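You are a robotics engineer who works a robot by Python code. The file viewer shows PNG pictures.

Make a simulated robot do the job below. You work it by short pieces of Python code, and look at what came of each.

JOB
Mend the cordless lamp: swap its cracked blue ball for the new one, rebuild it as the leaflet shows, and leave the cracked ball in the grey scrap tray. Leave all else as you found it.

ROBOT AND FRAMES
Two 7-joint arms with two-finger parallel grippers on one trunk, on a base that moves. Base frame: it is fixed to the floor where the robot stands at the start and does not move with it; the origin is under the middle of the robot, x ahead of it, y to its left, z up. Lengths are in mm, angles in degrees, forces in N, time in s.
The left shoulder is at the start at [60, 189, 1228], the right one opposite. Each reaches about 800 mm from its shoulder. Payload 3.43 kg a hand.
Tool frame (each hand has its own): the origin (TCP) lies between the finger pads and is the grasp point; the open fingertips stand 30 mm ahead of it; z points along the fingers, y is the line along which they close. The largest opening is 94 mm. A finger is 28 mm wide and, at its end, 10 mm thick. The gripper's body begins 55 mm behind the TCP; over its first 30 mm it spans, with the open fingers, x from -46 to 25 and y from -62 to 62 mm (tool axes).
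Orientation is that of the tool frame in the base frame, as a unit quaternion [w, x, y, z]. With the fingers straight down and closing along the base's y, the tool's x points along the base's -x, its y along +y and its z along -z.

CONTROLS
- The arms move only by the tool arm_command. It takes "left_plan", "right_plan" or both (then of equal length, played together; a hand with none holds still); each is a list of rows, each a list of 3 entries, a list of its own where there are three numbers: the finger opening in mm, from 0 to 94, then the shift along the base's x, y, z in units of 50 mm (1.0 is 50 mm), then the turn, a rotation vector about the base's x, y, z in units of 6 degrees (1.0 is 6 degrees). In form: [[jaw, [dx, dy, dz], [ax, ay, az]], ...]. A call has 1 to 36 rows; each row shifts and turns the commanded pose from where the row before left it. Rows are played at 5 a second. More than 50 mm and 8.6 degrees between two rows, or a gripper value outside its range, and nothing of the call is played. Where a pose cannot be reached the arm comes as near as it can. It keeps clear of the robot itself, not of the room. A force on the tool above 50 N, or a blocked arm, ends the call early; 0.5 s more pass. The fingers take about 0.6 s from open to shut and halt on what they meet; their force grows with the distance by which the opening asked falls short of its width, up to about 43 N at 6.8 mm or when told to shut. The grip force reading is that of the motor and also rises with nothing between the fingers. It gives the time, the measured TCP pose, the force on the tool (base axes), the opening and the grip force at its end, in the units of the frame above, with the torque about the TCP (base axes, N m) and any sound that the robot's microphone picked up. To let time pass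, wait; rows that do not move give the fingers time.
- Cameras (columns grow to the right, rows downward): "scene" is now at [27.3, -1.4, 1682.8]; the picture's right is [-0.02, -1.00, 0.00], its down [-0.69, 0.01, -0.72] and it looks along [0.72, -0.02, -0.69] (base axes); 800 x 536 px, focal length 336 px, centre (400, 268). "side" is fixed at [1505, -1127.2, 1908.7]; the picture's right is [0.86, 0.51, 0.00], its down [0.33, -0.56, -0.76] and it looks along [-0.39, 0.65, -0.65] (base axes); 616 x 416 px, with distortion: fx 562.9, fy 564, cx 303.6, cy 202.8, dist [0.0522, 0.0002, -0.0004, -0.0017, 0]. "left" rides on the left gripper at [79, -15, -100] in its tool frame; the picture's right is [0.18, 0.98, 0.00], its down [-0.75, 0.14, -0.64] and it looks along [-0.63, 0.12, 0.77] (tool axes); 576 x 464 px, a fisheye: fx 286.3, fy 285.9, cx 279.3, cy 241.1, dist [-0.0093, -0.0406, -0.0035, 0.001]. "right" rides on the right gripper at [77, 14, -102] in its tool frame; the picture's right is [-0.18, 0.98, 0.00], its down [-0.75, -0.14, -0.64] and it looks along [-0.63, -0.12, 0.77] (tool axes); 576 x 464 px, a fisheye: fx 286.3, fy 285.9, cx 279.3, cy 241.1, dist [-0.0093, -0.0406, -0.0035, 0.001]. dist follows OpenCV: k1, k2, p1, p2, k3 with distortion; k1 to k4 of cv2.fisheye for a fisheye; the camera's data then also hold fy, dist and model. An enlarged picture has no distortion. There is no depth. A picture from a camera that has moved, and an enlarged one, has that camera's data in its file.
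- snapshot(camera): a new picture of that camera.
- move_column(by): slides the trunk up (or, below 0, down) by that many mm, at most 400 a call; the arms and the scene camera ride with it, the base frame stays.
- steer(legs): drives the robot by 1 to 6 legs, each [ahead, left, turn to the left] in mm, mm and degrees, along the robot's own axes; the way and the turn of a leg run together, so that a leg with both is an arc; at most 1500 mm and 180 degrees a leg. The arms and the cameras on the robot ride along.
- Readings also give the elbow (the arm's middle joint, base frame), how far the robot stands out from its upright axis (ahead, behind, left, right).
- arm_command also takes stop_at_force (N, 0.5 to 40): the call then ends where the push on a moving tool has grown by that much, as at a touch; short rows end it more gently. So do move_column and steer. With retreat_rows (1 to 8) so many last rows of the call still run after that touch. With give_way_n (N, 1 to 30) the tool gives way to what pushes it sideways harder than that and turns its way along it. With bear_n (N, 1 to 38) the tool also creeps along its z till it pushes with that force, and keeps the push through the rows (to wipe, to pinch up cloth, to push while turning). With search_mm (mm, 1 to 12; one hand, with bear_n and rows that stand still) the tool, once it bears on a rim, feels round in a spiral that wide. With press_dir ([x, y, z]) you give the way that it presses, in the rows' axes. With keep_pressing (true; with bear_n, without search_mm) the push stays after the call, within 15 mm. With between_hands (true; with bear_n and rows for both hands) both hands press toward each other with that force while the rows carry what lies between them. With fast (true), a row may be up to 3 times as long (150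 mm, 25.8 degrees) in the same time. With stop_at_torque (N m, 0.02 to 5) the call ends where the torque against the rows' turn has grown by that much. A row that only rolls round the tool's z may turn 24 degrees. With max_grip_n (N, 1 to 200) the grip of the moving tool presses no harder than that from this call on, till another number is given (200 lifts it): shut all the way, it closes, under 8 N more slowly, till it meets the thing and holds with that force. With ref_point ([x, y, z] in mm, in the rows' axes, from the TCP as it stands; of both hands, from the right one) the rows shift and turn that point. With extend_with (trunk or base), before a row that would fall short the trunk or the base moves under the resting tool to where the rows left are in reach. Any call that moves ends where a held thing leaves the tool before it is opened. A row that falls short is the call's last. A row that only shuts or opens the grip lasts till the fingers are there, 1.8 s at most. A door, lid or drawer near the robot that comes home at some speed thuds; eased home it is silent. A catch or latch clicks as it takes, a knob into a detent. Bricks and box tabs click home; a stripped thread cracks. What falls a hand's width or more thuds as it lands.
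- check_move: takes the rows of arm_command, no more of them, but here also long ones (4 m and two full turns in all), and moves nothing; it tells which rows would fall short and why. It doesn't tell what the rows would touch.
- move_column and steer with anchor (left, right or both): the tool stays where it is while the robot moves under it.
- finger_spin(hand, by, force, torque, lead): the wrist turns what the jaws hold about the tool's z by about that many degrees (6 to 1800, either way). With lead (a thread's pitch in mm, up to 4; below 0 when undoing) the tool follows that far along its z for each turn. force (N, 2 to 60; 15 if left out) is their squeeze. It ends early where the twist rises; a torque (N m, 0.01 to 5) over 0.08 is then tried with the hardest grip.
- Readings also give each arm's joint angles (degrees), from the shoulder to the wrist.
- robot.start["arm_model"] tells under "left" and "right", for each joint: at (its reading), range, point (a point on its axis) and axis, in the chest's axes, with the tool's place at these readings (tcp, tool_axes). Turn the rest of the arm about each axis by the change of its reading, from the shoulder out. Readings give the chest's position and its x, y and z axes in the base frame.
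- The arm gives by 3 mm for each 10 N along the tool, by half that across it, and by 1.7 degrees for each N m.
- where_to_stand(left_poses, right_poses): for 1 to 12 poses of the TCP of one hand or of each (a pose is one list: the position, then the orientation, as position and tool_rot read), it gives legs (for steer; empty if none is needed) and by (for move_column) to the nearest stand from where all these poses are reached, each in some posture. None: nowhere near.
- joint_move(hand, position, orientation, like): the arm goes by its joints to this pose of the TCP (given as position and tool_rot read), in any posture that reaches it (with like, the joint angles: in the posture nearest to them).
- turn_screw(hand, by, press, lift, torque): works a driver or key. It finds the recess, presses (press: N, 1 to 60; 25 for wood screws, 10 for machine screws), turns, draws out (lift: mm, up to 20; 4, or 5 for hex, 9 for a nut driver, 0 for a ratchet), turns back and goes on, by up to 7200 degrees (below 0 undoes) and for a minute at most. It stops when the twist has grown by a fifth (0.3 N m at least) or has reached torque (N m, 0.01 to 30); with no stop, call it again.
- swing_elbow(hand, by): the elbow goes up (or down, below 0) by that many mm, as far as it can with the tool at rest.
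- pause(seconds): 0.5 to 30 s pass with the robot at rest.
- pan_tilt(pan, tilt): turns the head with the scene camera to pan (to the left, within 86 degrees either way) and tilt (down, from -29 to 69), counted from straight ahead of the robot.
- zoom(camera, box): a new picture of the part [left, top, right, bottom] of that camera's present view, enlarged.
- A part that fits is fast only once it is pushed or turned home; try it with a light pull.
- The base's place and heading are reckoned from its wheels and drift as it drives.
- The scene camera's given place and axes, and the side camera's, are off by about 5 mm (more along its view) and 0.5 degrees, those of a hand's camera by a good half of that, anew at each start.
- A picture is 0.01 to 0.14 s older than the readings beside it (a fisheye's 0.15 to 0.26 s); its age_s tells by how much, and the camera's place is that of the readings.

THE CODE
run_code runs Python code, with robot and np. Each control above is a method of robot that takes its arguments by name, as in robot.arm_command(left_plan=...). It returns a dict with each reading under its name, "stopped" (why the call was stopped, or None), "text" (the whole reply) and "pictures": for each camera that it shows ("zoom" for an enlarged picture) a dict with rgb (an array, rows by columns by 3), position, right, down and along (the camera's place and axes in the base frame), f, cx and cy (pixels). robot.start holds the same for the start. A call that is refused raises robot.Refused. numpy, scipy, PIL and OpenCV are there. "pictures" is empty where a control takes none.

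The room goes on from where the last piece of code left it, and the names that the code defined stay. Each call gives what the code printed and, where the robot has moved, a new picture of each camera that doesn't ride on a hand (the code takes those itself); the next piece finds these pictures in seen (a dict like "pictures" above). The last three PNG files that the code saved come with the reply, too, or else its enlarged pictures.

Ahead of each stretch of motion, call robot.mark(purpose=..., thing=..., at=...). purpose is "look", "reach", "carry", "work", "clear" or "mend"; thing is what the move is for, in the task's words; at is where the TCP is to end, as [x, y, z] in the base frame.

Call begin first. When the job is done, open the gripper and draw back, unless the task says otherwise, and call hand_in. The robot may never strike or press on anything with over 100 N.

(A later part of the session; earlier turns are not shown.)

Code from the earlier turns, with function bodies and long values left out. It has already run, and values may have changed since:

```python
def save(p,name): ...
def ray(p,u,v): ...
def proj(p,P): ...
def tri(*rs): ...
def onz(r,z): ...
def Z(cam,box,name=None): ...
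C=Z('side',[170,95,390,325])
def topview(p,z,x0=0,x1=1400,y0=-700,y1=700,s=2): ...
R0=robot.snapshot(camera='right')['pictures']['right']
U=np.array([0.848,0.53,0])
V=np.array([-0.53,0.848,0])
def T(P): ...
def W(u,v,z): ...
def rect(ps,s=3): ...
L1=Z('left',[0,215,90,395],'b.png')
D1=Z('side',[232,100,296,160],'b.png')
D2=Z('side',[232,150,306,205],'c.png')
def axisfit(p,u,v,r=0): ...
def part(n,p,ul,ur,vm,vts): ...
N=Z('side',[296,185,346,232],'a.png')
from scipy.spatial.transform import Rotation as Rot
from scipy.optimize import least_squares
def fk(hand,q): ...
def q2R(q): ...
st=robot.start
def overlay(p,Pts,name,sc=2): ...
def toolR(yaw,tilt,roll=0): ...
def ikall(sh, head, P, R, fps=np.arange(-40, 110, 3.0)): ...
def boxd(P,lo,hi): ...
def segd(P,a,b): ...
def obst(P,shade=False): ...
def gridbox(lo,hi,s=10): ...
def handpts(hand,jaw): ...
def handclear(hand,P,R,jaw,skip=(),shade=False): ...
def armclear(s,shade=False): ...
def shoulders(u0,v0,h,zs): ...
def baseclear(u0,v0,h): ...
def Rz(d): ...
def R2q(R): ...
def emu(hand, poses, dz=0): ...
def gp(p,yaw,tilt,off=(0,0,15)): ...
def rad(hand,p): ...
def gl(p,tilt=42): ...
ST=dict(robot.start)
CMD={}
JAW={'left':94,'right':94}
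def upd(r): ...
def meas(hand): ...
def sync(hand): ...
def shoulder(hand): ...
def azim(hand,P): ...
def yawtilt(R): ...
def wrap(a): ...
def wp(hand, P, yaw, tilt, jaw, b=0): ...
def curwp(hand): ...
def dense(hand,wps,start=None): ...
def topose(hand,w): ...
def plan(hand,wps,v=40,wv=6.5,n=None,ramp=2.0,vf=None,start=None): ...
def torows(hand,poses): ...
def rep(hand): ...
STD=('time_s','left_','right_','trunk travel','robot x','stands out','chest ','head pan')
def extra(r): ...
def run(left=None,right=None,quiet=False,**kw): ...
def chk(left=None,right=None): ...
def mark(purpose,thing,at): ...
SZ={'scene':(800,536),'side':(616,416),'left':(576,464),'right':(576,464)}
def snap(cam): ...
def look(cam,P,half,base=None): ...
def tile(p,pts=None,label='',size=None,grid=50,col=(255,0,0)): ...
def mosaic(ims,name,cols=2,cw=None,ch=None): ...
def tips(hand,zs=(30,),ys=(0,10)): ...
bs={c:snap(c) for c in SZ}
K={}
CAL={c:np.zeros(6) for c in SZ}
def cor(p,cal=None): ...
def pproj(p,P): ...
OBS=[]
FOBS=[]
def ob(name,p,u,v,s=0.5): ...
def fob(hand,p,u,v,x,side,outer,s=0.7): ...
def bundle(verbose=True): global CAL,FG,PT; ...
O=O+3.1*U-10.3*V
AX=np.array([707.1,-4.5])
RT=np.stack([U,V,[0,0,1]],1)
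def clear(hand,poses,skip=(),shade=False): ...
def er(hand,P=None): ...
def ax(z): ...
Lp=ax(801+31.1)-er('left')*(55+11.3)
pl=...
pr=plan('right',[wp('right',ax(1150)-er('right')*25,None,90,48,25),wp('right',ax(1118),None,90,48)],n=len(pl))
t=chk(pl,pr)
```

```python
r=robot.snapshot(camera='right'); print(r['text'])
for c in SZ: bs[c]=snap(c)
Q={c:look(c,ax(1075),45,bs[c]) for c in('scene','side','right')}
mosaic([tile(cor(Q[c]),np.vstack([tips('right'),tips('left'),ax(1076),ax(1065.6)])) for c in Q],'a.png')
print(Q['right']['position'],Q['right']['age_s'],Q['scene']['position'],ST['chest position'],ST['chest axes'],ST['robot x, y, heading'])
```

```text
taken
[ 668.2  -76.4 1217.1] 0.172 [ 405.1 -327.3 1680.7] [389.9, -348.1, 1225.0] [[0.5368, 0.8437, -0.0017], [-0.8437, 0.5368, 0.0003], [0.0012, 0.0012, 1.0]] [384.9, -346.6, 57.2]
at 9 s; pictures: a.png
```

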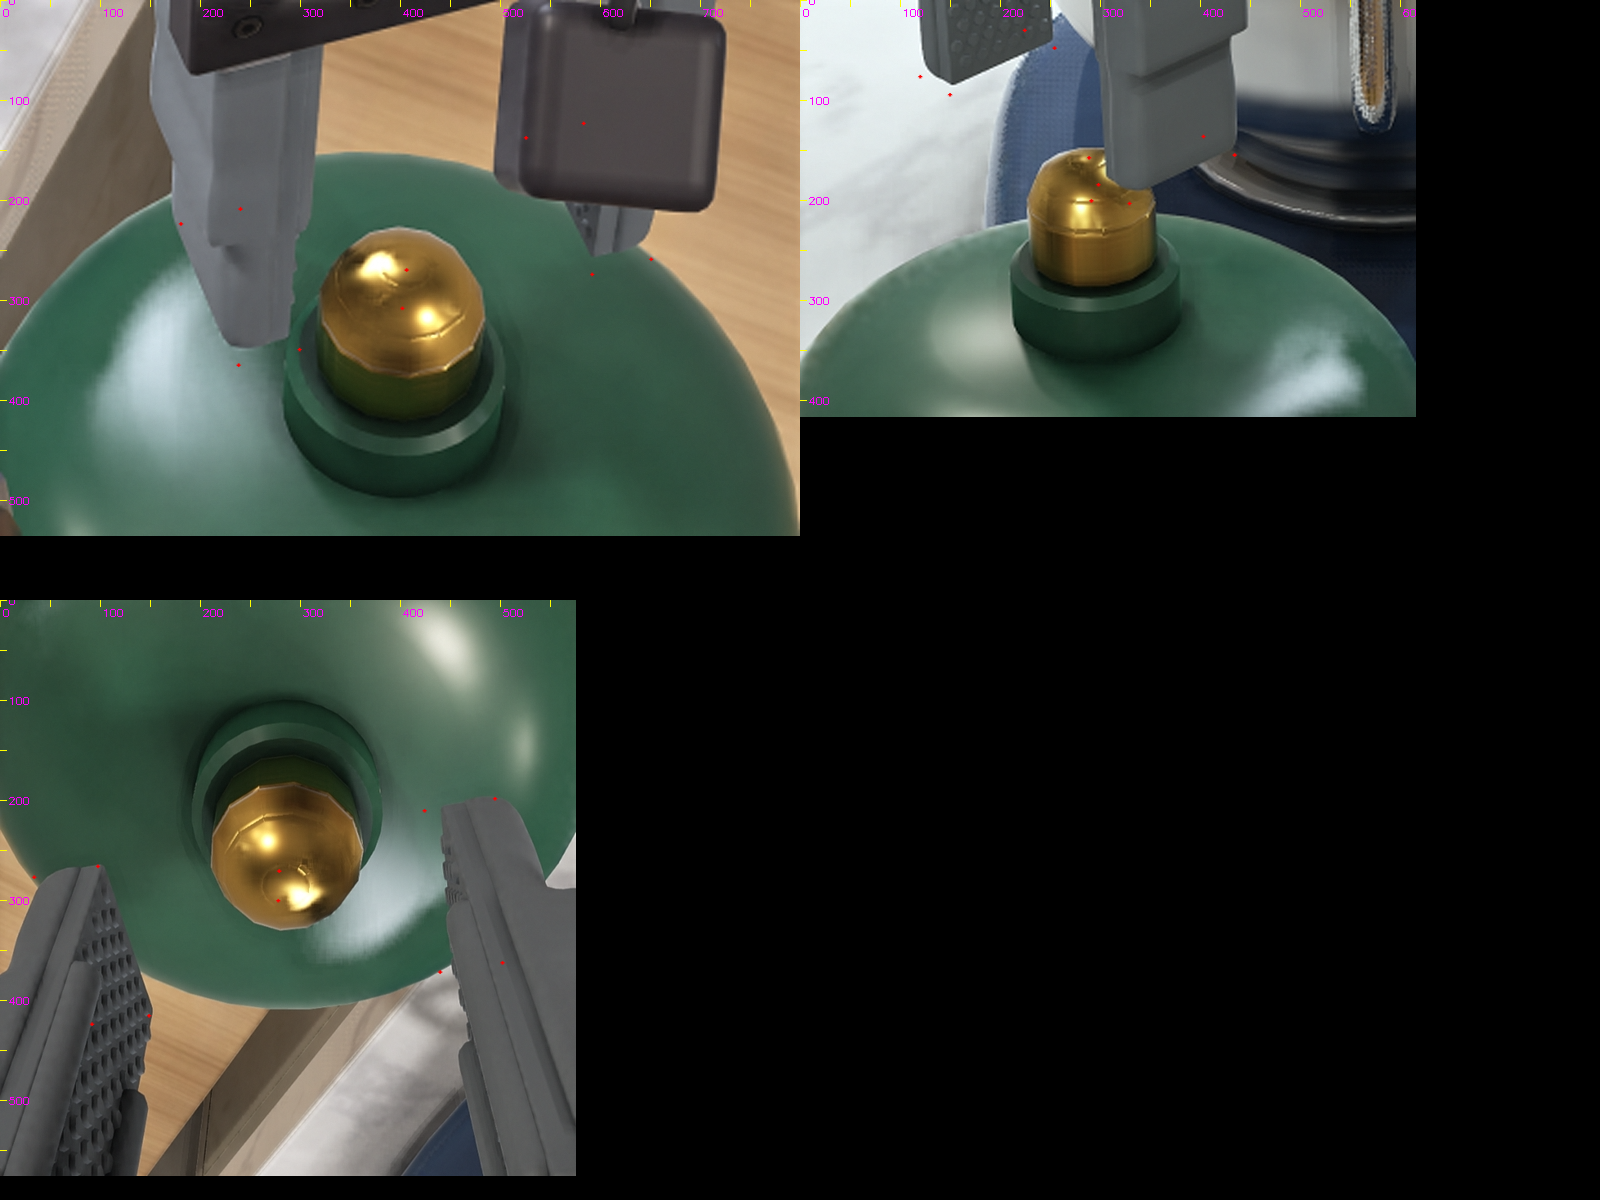

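```python
def camA(p): return np.stack([p['right'],p['down'],p['along']],1)
def mount(p,P,R): return R.T@(np.array(p['position'])-P), R.T@camA(p)
m0=mount(R0,np.array(st['right_position']),q2R(st['right_tool_rot']))
m1=mount(K['rR'],*K['rR']['tool']); m2=mount(Q['right'],*meas('right'))
for m in(m0,m1,m2): print(m[0].round(2),np.degrees(Rot.from_matrix(m[1]@m0[1].T).as_rotvec()).round(2))
l0=mount(L1,np.array(st['left_position']),q2R(st['left_tool_rot'])); l1=mount(K['lL'],*K['lL']['tool']); l2=mount(bs['left'],*meas('left'))
for m in(l0,l1,l2): print(m[0].round(2),np.degrees(Rot.from_matrix(m[1]@l0[1].T).as_rotvec()).round(2))
r=robot.check_move(right_plan=[[48,[0,0,0],[0,0,0]]]); print(r)
```

```text
[  78.     13.5  -100.24] [ 0. -0.  0.]
[  78.44   13.16 -100.95] [ 0.01 -0.1  -0.12]
[  77.6    14.59 -100.25] [ 0.09  0.09 -0.2 ]
[  79.9   -14.6  -100.28] [-0. -0.  0.]
[  79.64  -14.62 -101.07] [-0.    0.25  0.14]
[ 79.16 -13.53 -99.65] [-0.09  0.27 -0.15]
{'stopped': None, 'text': 'every row is in reach', 'every row is in reach': '', 'pictures': {}}
at 9 s; pictures: scene, side
```

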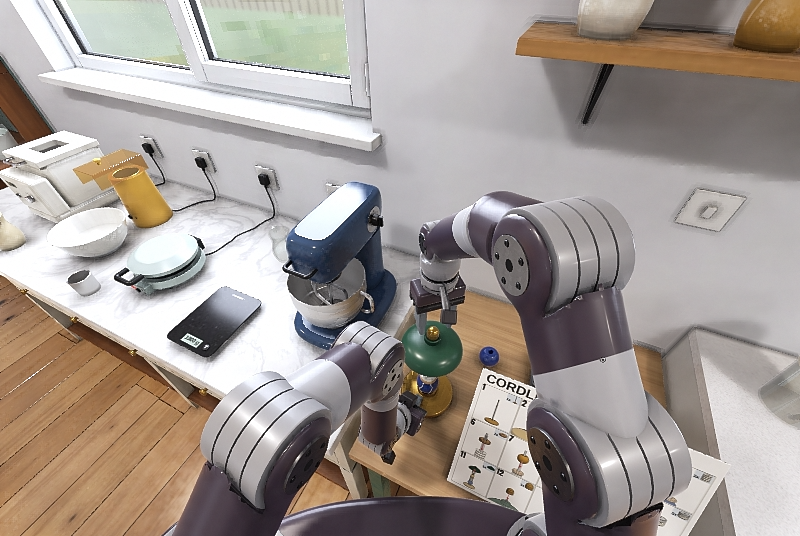

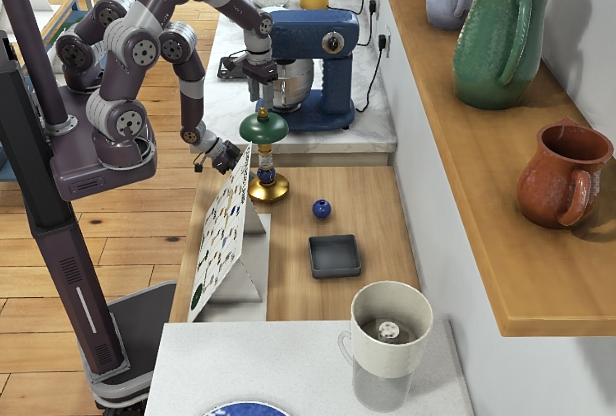

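```python
def avgm(ms): return np.mean([m[0] for m in ms],0), Rot.from_matrix([m[1] for m in ms]).mean().as_matrix()
MT={'right':avgm([m0,m1,m2]),'left':avgm([l0,l1,l2])}
def tool_from(p,hand):
    A_=camA(p); u_,s_,v_=np.linalg.svd(A_); R=(u_@v_)@MT[hand][1].T; return np.array(p['position'])-R@MT[hand][0],R
NOW={}
def refresh():
    for c in SZ: bs[c]=snap(c)
    for h_ in('left','right'): NOW[h_]=tool_from(bs[h_],h_)
def meas(hand): return NOW[hand]
old={'right':tool_from(K['rR'],'right'),'left':tool_from(K['lL'],'left')}
FOBS=[((old['right'] if f[1]<70 else old['left']),)+f[1:] for f in FOBS]
refresh(); print(NOW['right'][0],NOW['left'][0],CMD['right'][0],CMD['left'][0])
ob('ftop',Q['right'],287,286);ob('fring',Q['right'],287,253);ob('fring',Q['scene'],403,308);ob('fring',Q['side'],291,202)
fob('right',Q['scene'],229,349,14,1,1);fob('right',Q['scene'],288,338,14,1,0);fob('right',Q['scene'],594,257,14,-1,0);fob('right',Q['scene'],648,244,14,-1,1)
fob('right',Q['side'],152,85,14,1,0);fob('right',Q['side'],253,40,-14,1,0);fob('right',Q['side'],332,191,14,-1,1);fob('right',Q['side'],437,144,-14,-1,1)
fob('right',Q['right'],102,265,14,-1,0);fob('right',Q['right'],152,413,-14,-1,0);fob('right',Q['right'],442,206,14,1,0);fob('right',Q['right'],451,365,-14,1,0)
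bundle()
```

```text
[ 705.15815817   -6.27870195 1116.65580514] [645.03953497 -29.87153675 837.57949052] [ 707.1   -4.5 1118. ] [646.35892313 -31.07464168 838.1       ]
{'scene': [2.44, 2.68, 13.2, -0.01, -0.07, 0.34], 'side': [-7.77, 4.02, 11.28, -0.19, 0.25, 0.54], 'left': [-1.57, 5.58, 4.12, -0.02, 0.04, 0.16], 'right': [0.44, 3.04, 4.66, 0.5, 0.27, -0.13]} [ 0.5 -0.4 -0.5 -0.8]
BL [ 617.3 -199.6  785.8] [0.9 0.9 3.1] [  45.5 -234.1  785.8]
TL [ 746.5 -122.5 1046.6] [0.5 0.6 1.6] [ 195.9 -237.3 1046.6]
cb [705.7  -6.3 845.2] [0.9 1.1 1.9] [ 223.  -117.   845.2]
cc [421.  -16.5 860.9] [0.8 0.8 1.9] [-23.9  25.2 860.9]
crk [701.6 -30.4 858.7] [0.9 1.2 2.8] [ 206.7 -135.3  858.7]
fring [ 706.5   -5.5 1064.9] [0.3 0.5 1.5] [ 224.1 -116.8 1064.9]
ftop [ 706.8   -4.9 1075. ] [0.4 0.7 1.6] [ 224.6 -116.5 1075. ]
gBL [ 625.1 -205.7  791.4] [0.9 0.9 3. ] [  49.  -243.4  791.4]
gTL [ 738.5 -136.9 1016. ] [0.8 0.9 2.6] [ 181.6 -245.2 1016. ]
nb [912.7 -28.9 808.1] [1.1 1.4 2.2] [ 386.6 -245.9  808.1]
sheet [779.3 -99.7 784.3] [1.8 1.6 2.4] [ 235.9 -235.3  784.3]
[('ftop', 'right', [0.4, -1.3]), ('TL', 'right', [0.6, -1.0]), ('cc', 'side', [-1.0, 0.3]), ('nb', 'scene', [-1.1, 0.3]), ('cb', 'scene', [-0.2, -1.1]), ('fring', 'right', [-0.8, 1.1]), ('tip', 'scene', [-1.7, -1.1]), ('tip', 'scene', [-0.1, 1.1]), ('tip', 'scene', [-1.1, 0.9])]
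at 9 s; pictures: none, as the robot has not moved
```

```python
AX=np.array([706.5,-5.3])
def rep(hand):
    P,R=meas(hand); Pc,Rc=CMD[hand]; y,t=yawtilt(R)
    print(hand[0].upper(),'pos',P.round(1),'err',(P-Pc).round(1),np.degrees(Rot.from_matrix(R@Rc.T).as_rotvec()).round(1),'yaw %.1f tilt %.1f'%(y,t),'F',ST[hand+'_wrist_force'],'T',ST[hand+'_wrist_torque'],'w',ST[hand+'_grip_width'],ST[hand+'_finger_force'],'q',np.round(ST[hand+'_joint angles']).astype(int).tolist(),'base',ST['robot x, y, heading'],ST['chest position'][2])
STD=STD+('left joints allow','right joints allow')
def run(left=None,right=None,quiet=False,**kw):
    pl={h_:p for h_,p in(('left',left),('right',right)) if p}
    n=max(len(p) for p in pl.values())
    pl={h_:list(p)+[p[-1]]*(n-len(p)) for h_,p in pl.items()}
    for i in range(0,n,36):
        r=robot.arm_command(**{h_+'_plan':torows(h_,p[i:i+36]) for h_,p in pl.items()},**kw); upd(r); extra(r)
        for h_,p in pl.items():
            e=p[i:i+36][-1]; JAW[h_]=e[2]; CMD[h_]=(e[0].copy(),e[1].copy())
        if r['stopped']: break
    refresh()
    if r['stopped']:
        for h_ in pl: sync(h_)
    if not quiet:
        for h_ in pl: rep(h_)
    return r
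def hold(hand,n,jaw=None): return [(CMD[hand][0],CMD[hand][1],JAW[hand] if jaw is None else jaw)]*n
sync('left');sync('right')
mark('work','foot of the lamp (steady it)',Lp)
r=run(left=hold('left',7),bear_n=14,press_dir=[0,0,-1],keep_pressing=True)
sync('right')
mark('reach','cap nut',ax(1084.5))
r=run(right=plan('right',[wp('right',ax(1084.5),None,90,38)],v=12)); rep('left')
Q={c:look(c,ax(1065),45,bs[c]) for c in('scene','side','right')}
mosaic([tile(cor(Q[c]),np.vstack([tips('right'),ax(1075),ax(1065)])) for c in Q],'a.png')
```

```text
L pos [646.2 -31.1 827.7] err [ 1.1 -1.2 -9.8] [ 0.2 -0.4  0.1] yaw 23.7 tilt 44.7 F [-3.0, 0.0, 13.7] T [0.03, -0.06, 0.02] w 0.0 33.0 q [-34, 52, 55, 80, 1, -52, 0] base [384.9, -346.6, 57.2] 1225.1
R pos [ 705.4   -5.7 1086.1] err [-1.1 -0.4  1.6] [-0.   0.2 -0.1] yaw 72.2 tilt 90.1 F [-0.1, 0.9, 1.1] T [0.0, -0.01, 0.02] w 37.8 0.0 q [-15, 29, 10, 98, 0, 43, 0] base [384.9, -346.6, 57.2] 1225.2
L pos [646.2 -31.1 827.7] err [ 1.2 -1.2 -9.9] [ 0.2 -0.4  0.1] yaw 23.7 tilt 44.8 F [-2.7, 0.6, 13.4] T [0.01, -0.03, 0.03] w 0.0 33.5 q [-34, 52, 55, 80, 1, -52, 0] base [384.9, -346.6, 57.2] 1225.2
at 12 s; pictures: scene, side, a.png
```

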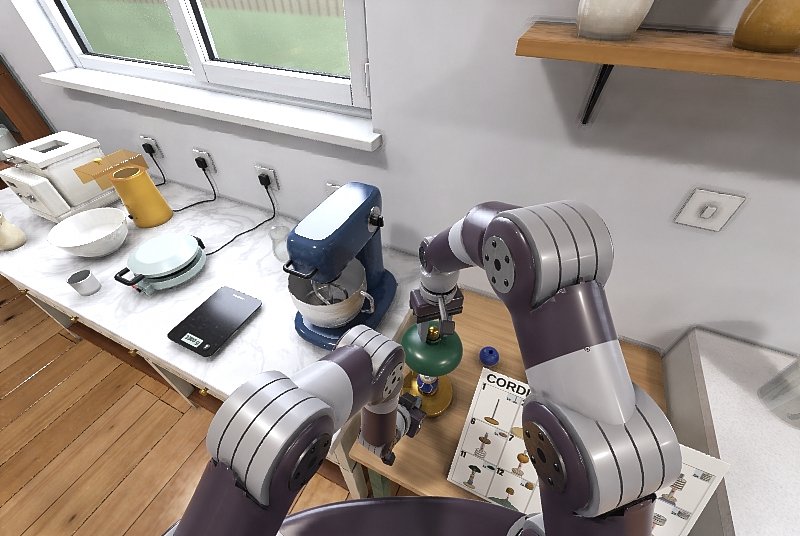

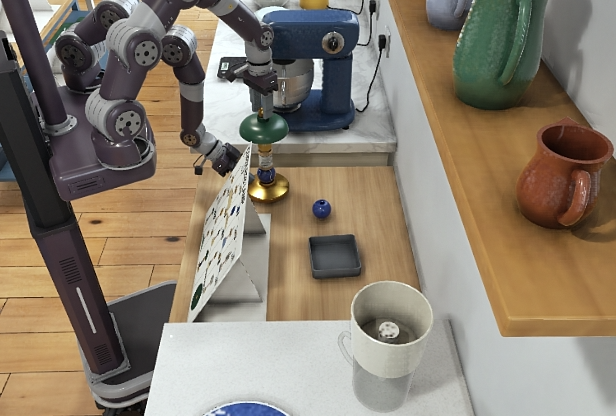

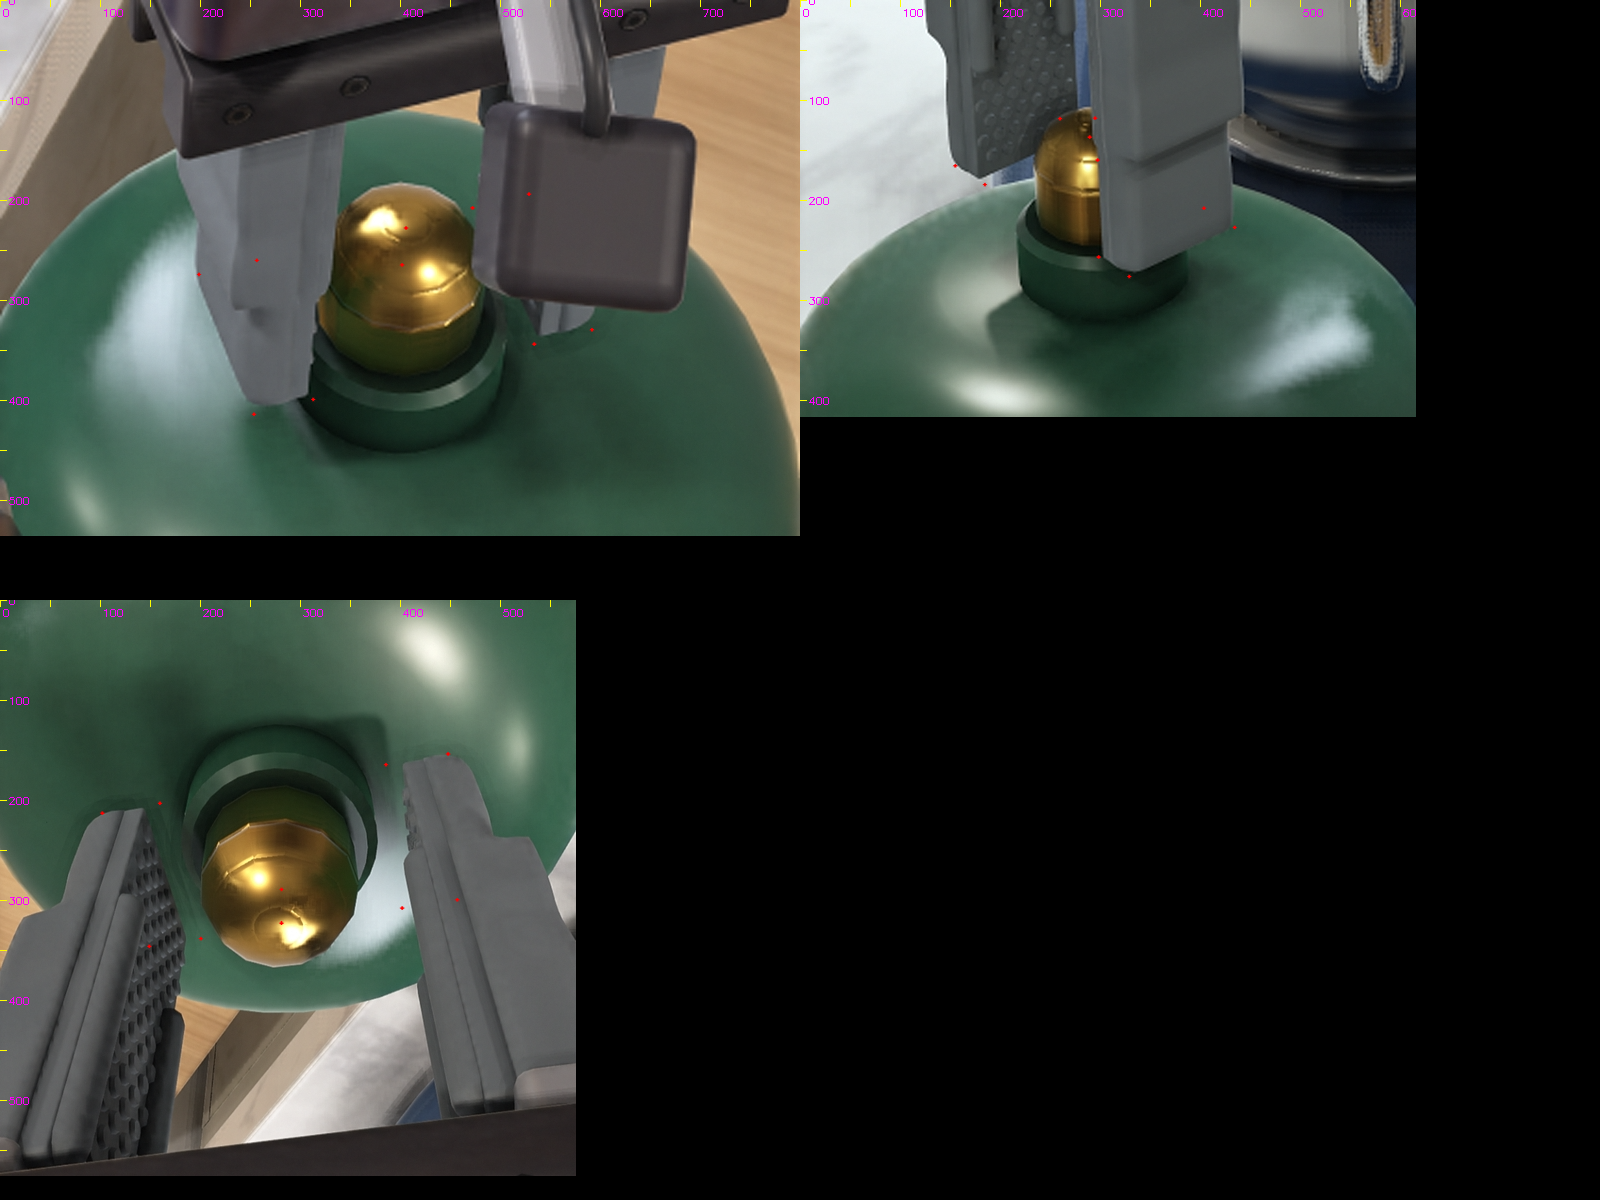

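```python
P0fin=NOW['right'][0].copy()
mark('work','cap nut (unscrew)',ax(1095))
r=robot.finger_spin(hand='right',by=-1800,force=20,torque=0.7,lead=-1.25); upd(r); extra(r); refresh(); sync('right'); rep('right'); rep('left'); print(ST['time_s'])
Q={c:look(c,ax(1065),45,bs[c]) for c in('scene','side','right')}
mosaic([tile(cor(Q[c]),np.vstack([tips('right'),ax(1075),ax(1065)])) for c in Q],'a.png')
```

```text
>> None ['fingers rolled: -1050.0', 'strokes: 7']
R pos [ 706.4   -7.5 1090.5] err [0. 0. 0.] [0. 0. 0.] yaw -137.7 tilt 89.6 F [0.3, 0.6, -0.4] T [0.0, 0.0, -0.01] w 42.1 0.0 q [-15, 23, 23, 89, 0, 46, -150] base [384.9, -346.7, 57.2] 1225.2
L pos [646.7 -31.1 827.7] err [ 1.6 -1.2 -9.9] [ 0.2 -0.4  0.1] yaw 23.7 tilt 44.8 F [-2.8, -1.3, 12.2] T [0.03, -0.05, 0.0] w 0.0 33.3 q [-34, 52, 55, 80, 1, -52, 0] base [384.9, -346.7, 57.2] 1225.2
83.5
at 84 s; pictures: scene, side, a.png
```

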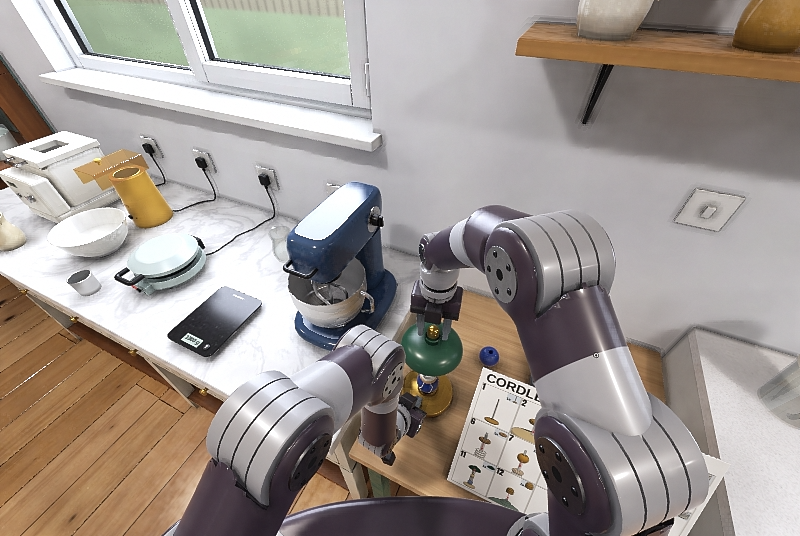

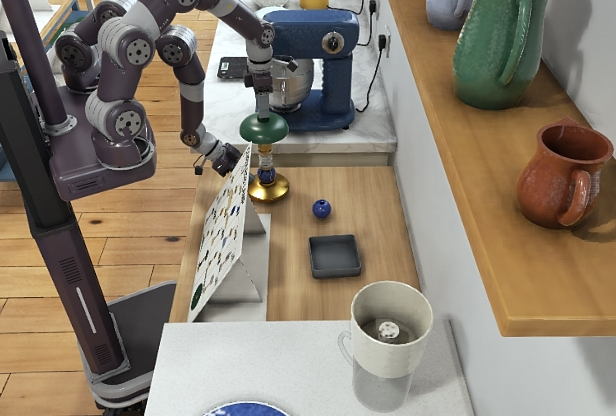

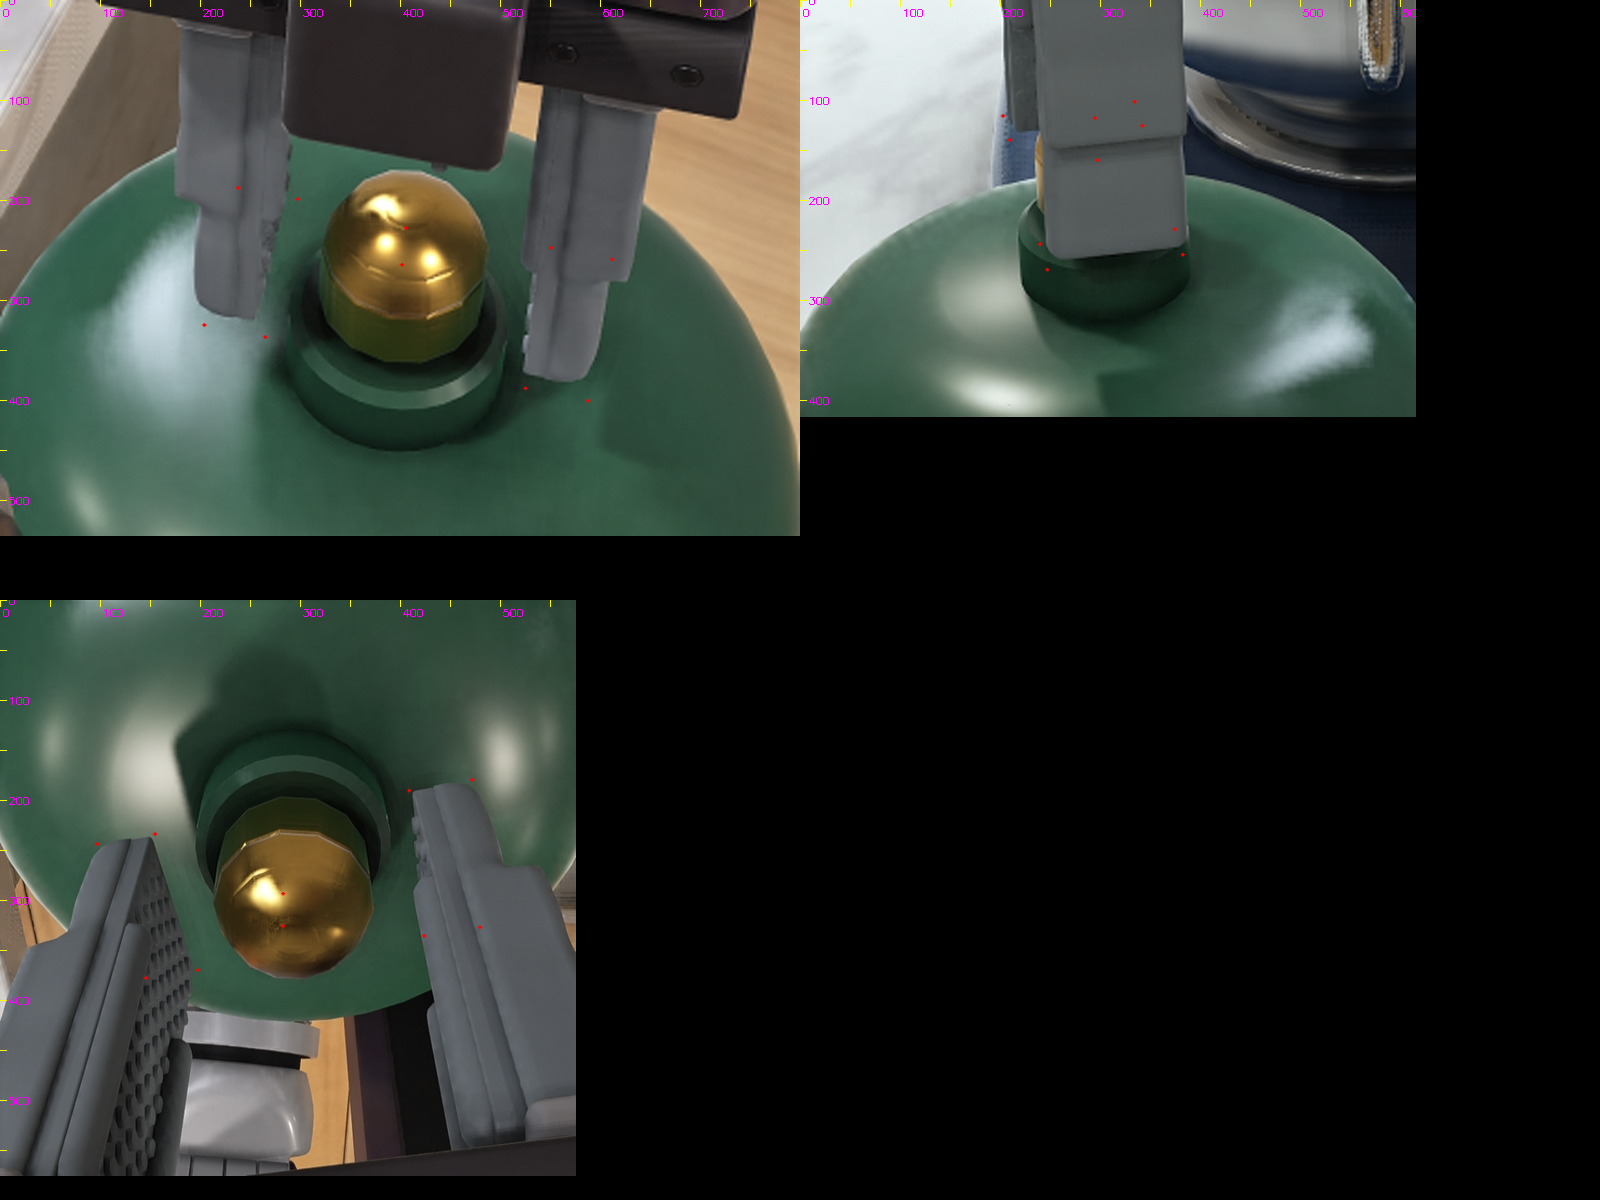

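```python
r=robot.finger_spin(hand='right',by=-1800,force=15,torque=0.3,lead=-1.0); upd(r); extra(r); refresh(); sync('right'); rep('right'); rep('left'); print(ST['time_s'])
Q={c:look(c,ax(1065),45,bs[c]) for c in('scene','side','right')}
mosaic([tile(cor(Q[c]),np.vstack([tips('right'),ax(1075),ax(1065)])) for c in Q],'a.png')
```

```text
>> it has come off its thread and is still held ['fingers rolled: -720.0', 'strokes: 5', 'stopped: it has come off its thread and is still held']
R pos [ 708.6   -4.7 1098. ] err [0. 0. 0.] [0. 0. 0.] yaw -136.9 tilt 90.2 F [0.2, -0.1, -0.5] T [-0.01, -0.06, 0.0] w 26.0 12.6 q [-14, 21, 24, 88, 0, 47, -151] base [384.9, -346.6, 57.2] 1225.2
L pos [646.1 -31.4 828.8] err [ 1.  -1.5 -8.8] [ 0.2 -0.5 -0.1] yaw 23.6 tilt 44.6 F [-1.8, -1.7, 15.6] T [0.0, -0.14, 0.0] w 0.0 32.6 q [-34, 52, 55, 80, 0, -52, 0] base [384.9, -346.6, 57.2] 1225.2
137.3
at 137 s; pictures: scene, side, a.png
```

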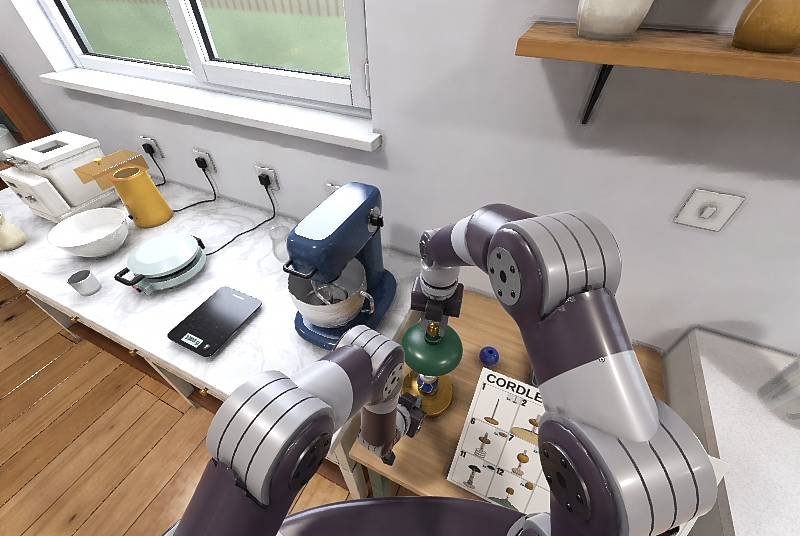

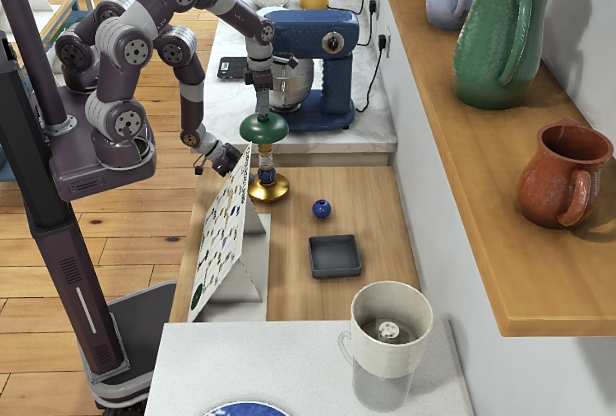

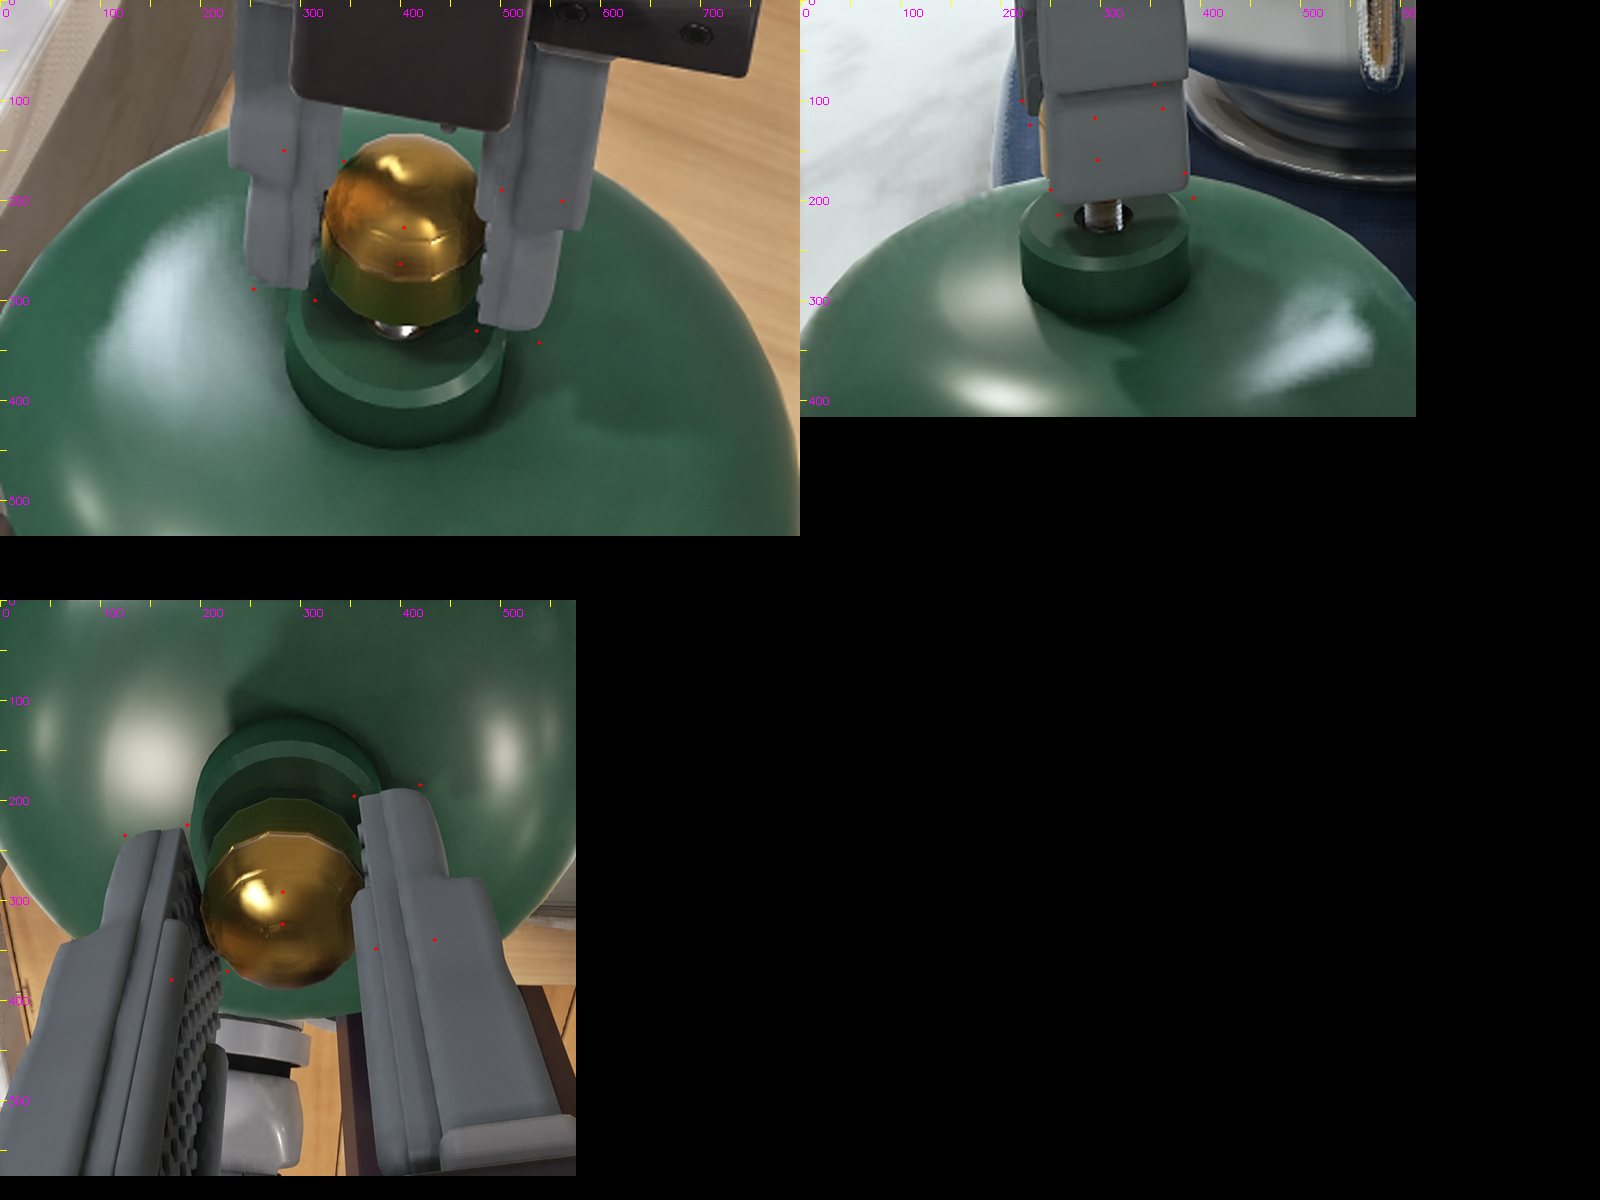

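```python
FINOFF=(NOW['right'][0].copy(),NOW['right'][1].copy())
Cc=cor(C)
print('tray',[T(onz(ray(Cc,u,v),814)).tolist() for u,v in[(359,256),(443,252),(456,318),(365,322)]])
bs['side']['cam']='side'; bs['scene']['cam']='scene'
print('right counter',[T(onz(ray(cor(bs['side']),u,v),z)).tolist() for z in(880,900) for u,v in[(164,323),(450,320)]])
print('tri',T(tri(ray(cor(bs['side']),450,320),ray(cor(bs['scene']),692,327))[0]),tri(ray(cor(bs['side']),450,320),ray(cor(bs['scene']),692,327))[1],T(onz(ray(cor(bs['scene']),663,352),784)))
def armworst(hand,P,R,shade=False):
    sh=RT.T@(shoulder(hand)-O); ss=[s for s in ikall(sh,25,RT.T@(P-O)+[0,0,4],RT.T@R,np.arange(10,140,4.)) if 5<s['q'][2]<65] or ikall(sh,25,RT.T@(P-O)+[0,0,4],RT.T@R,np.arange(10,140,4.))
    if not ss: return None
    cs=[armclear(s,shade) for s in ss]; return min(cs),max(cs)[0]
def wpo(hand,P,off,tilt,jaw,b=0): return np.array([*P,off,tilt,jaw,b],float)
print(curwp('right'),T(shoulder('right')),T(shoulder('left')))
JAW['right']=0
S_cap=W(432,-315,0); OFFR=curwp('right')[3]
P=NOW['right'][0]
pr=plan('right',[wpo('right',[P[0],P[1],1135],OFFR,90,0,22),wpo('right',S_cap+[0,0,1120],OFFR,90,0,130),wpo('right',S_cap+[0,0,828],OFFR,90,0)],v=36,vf=lambda p:10+0.5*np.linalg.norm(p[:3]-P))
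print(len(pr),chk(right=pr)); print(clear('right',pr,shade=True)); print([armworst('right',p[0],p[1],True) for p in pr[::2]])
```

```text
tray [[342.9, -364.4, 814.0], [471.3, -360.3, 814.0], [476.2, -496.1, 814.0], [346.3, -499.1, 814.0]]
right counter [[10.2, -696.3, 880.0], [645.2, -710.7, 880.0], [15.9, -711.8, 900.0], [638.4, -725.9, 900.0]]
tri [ 635.4 -732.6  908.8] [0.0, 0.0] [ 629.9 -721.1  784. ]
[ 708.55426589   -4.72190301 1097.97365838  151.05825665   90.17769064
   38.            0.        ] [ -93.6 -385.6 1225.7] [-256.4  -44.7 1225.7]
19 right hand would fall short: row 8, 9 (row 8: joint 6 at its end (1 is at the shoulder); short by 5.0 mm and 0.0 degrees; another posture of the arm reaches the last pose; with extend_with the robot looks for a place from which the rows are in reach)
[(5.9, 'rod'), (18.5, 'rod'), (35.9, 'rod'), (43.0, 'rod'), (58.0, 'shade'), (60.1, 'shade'), (77.8, 'shade'), (103.6, 'shade'), (130.5, 'shade'), (146.3, 'wall'), (131.4, 'wall'), (122.4, 'wall'), (118.5, 'wall'), (118.0, 'wall'), (102.6, 'tray'), (71.2, 'tray'), (44.2, 'tray'), (29.7, 'table'), (16.0, 'table')]
[((195.2, 'rod'), 195.2), ((217.9, 'mixer'), 217.9), ((234.9, 'rod'), 234.9), None, None, None, None, ((173.0, 'wall'), 173.0), ((106.3, 'leaflet'), 122.7), ((61.8, 'leaflet'), 78.3)]
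at 137 s; pictures: scene, side
```

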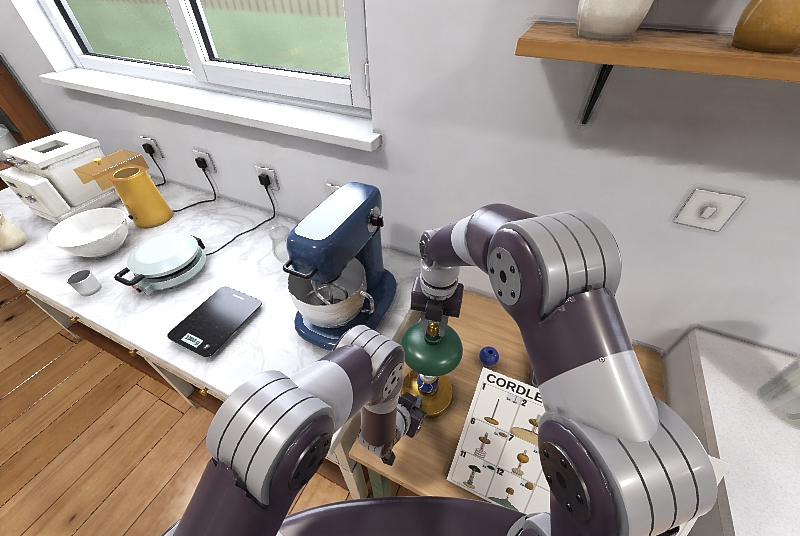

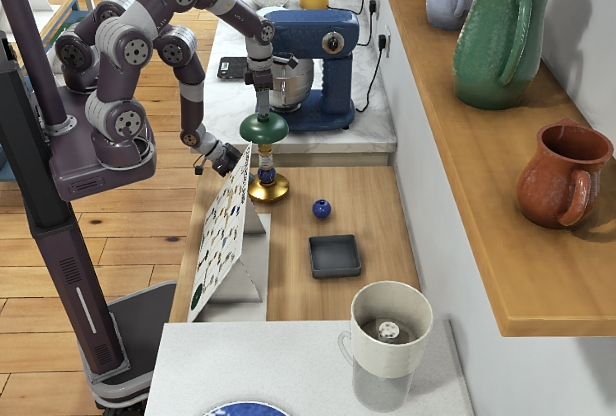

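```python
S_cap=W(432,-318,0)
pr=plan('right',[wpo('right',[P[0],P[1],1135],OFFR,90,0,22),wpo('right',W(335,-235,1115),125,90,0,70),wpo('right',S_cap+[0,0,930],85,90,0,70),wpo('right',S_cap+[0,0,828],85,90,0)],v=36,vf=lambda p:10+0.5*np.linalg.norm(p[:3]-P))
t=chk(right=pr); print(len(pr),t); print(min(clear('right',pr[2:-2],shade=True))); print([armworst('right',p[0],p[1],True) for p in pr[::3]])
def down(hand,dz,step=1.0,jaw=None):
    P,R=CMD[hand]; n=int(np.ceil(abs(dz)/step)); return [(P-[0,0,dz*(i+1)/n],R,JAW[hand] if jaw is None else jaw) for i in range(n)]
if 'every row' in t:
    mark('carry','cap nut',S_cap+[0,0,819])
    r=run(right=pr,max_grip_n=18)
    Q={c:look(c,S_cap+[0,0,800],50,bs[c]) for c in('scene','side','right')}
    mosaic([tile(cor(Q[c]),np.vstack([tips('right'),[*NOW['right'][0][:2],784]])) for c in Q],'a.png')
```

```text
21 every row is in reach
(35.4, 'rod')
[((195.3, 'rod'), 195.3), ((226.1, 'rod'), 226.1), ((233.9, 'rod'), 233.9), ((230.2, 'shade'), 230.2), ((202.8, 'shade'), 202.8), ((185.6, 'shade'), 185.6), ((107.7, 'leaflet'), 124.0)]
R pos [988.  -66.1 827. ] err [-1.4 -0.2 -1. ] [-0.   0.  -0.3] yaw 124.0 tilt 90.0 F [-0.4, -0.1, -0.5] T [0.0, -0.01, 0.02] w 26.1 17.3 q [18, 82, 14, 40, 0, 45, -85] base [384.9, -346.7, 57.2] 1225.8
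at 142 s; pictures: scene, side, a.png
```

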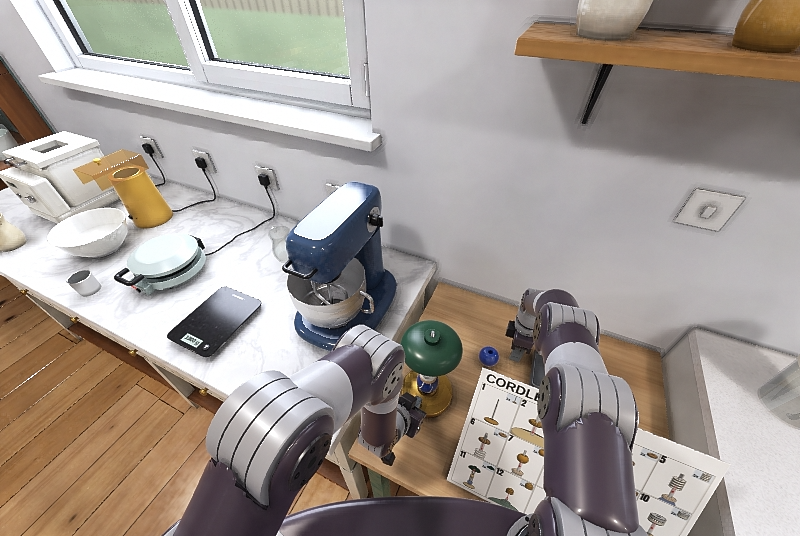

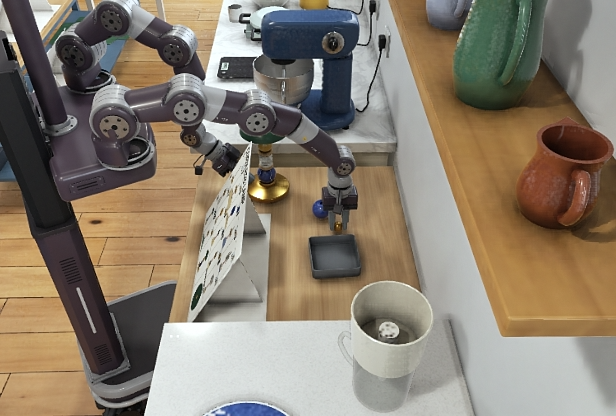

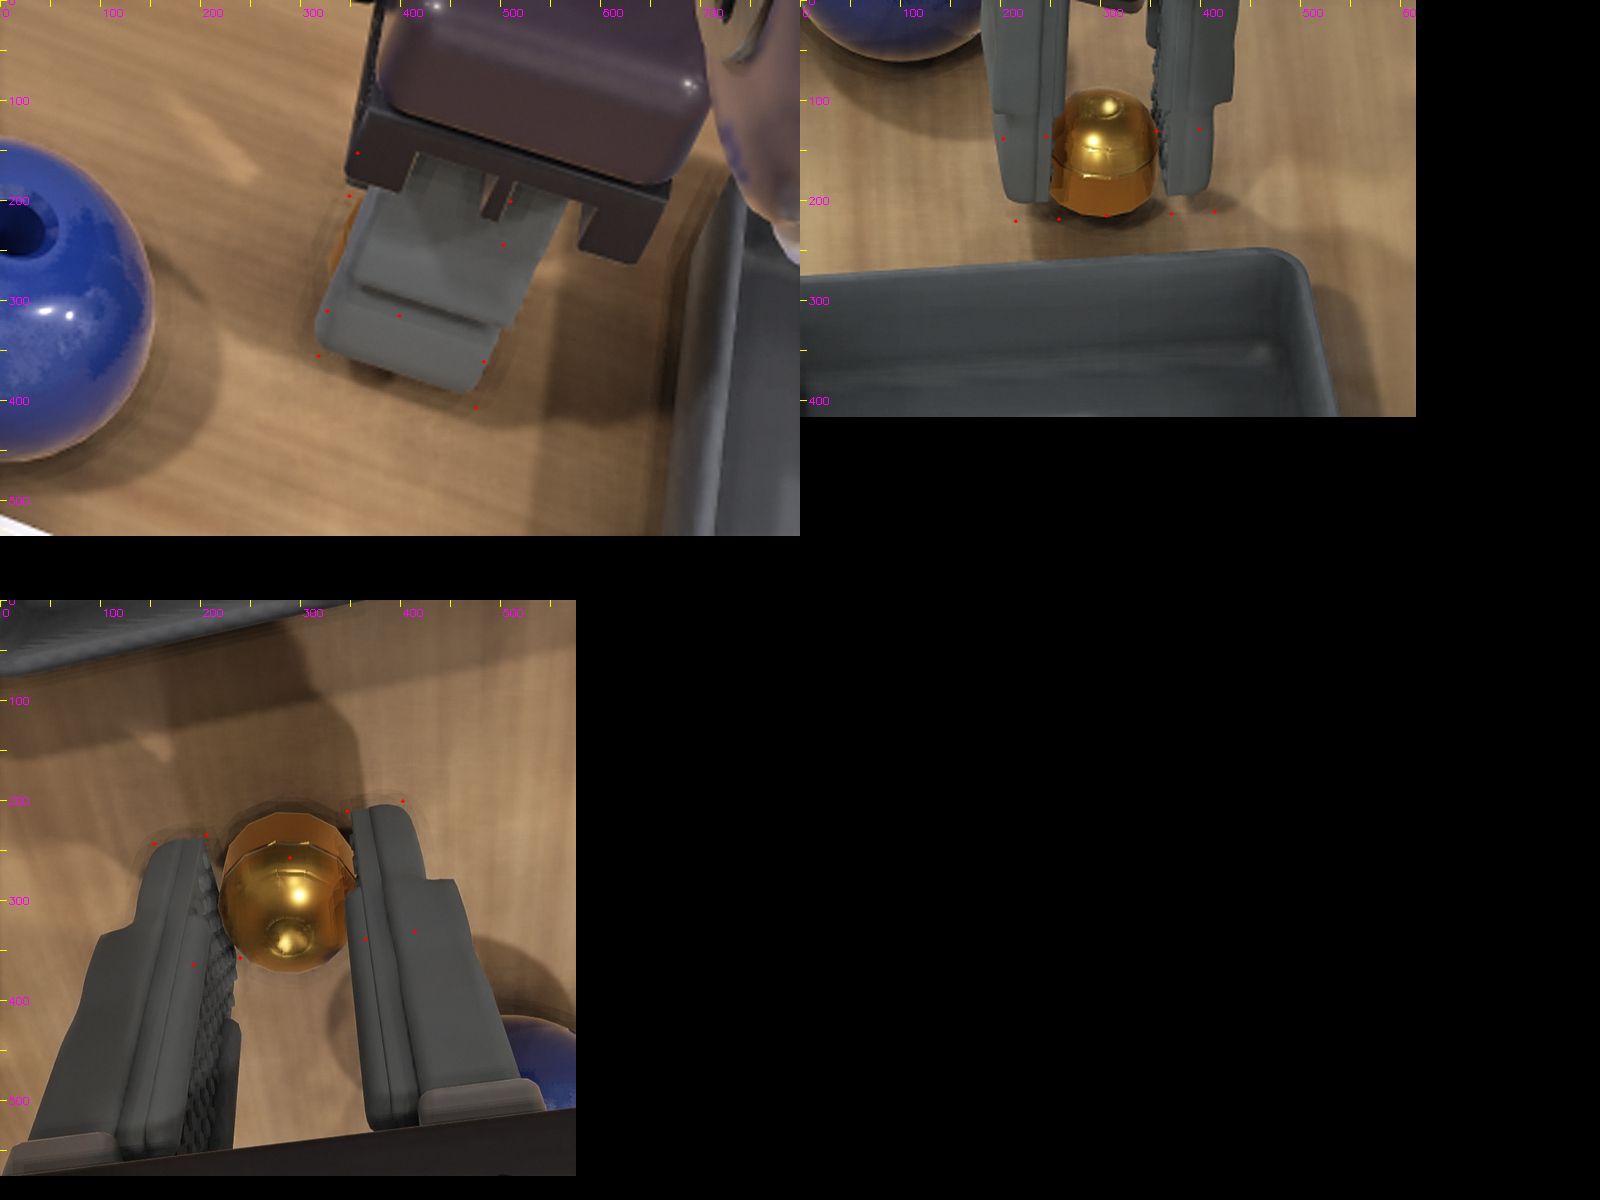

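```python
sync('right')
r=run(right=down('right',18,1.2),stop_at_force=3)
Q={'scene':look('scene',ax(1055),35,bs['scene']),'side':look('side',S_cap+[0,0,795],40,bs['side'])}
mosaic([tile(cor(Q['scene']),[ax(z) for z in(1050,1055,1060,1065,1070)]),tile(cor(Q['side']),tips('right'))],'a.png')
```

```text
>> stopped in row 12 (right hand): the force on the tool changed by as much as was asked; the commanded pose now lies on the row's line, as far along as the tool got ["stopped in row 12 (right hand): the force on the tool changed by as much as was asked; the commanded pose now lies on the row's line, as far along as the tool got"]
R pos [986.8 -65.  816. ] err [0. 0. 0.] [0. 0. 0.] yaw 124.1 tilt 90.0 F [-0.1, -0.5, 0.5] T [-0.01, -0.02, 0.0] w 26.1 16.3 q [18, 84, 12, 38, 0, 45, -85] base [384.9, -346.7, 57.2] 1225.7
at 145 s; pictures: scene, side, a.png
```

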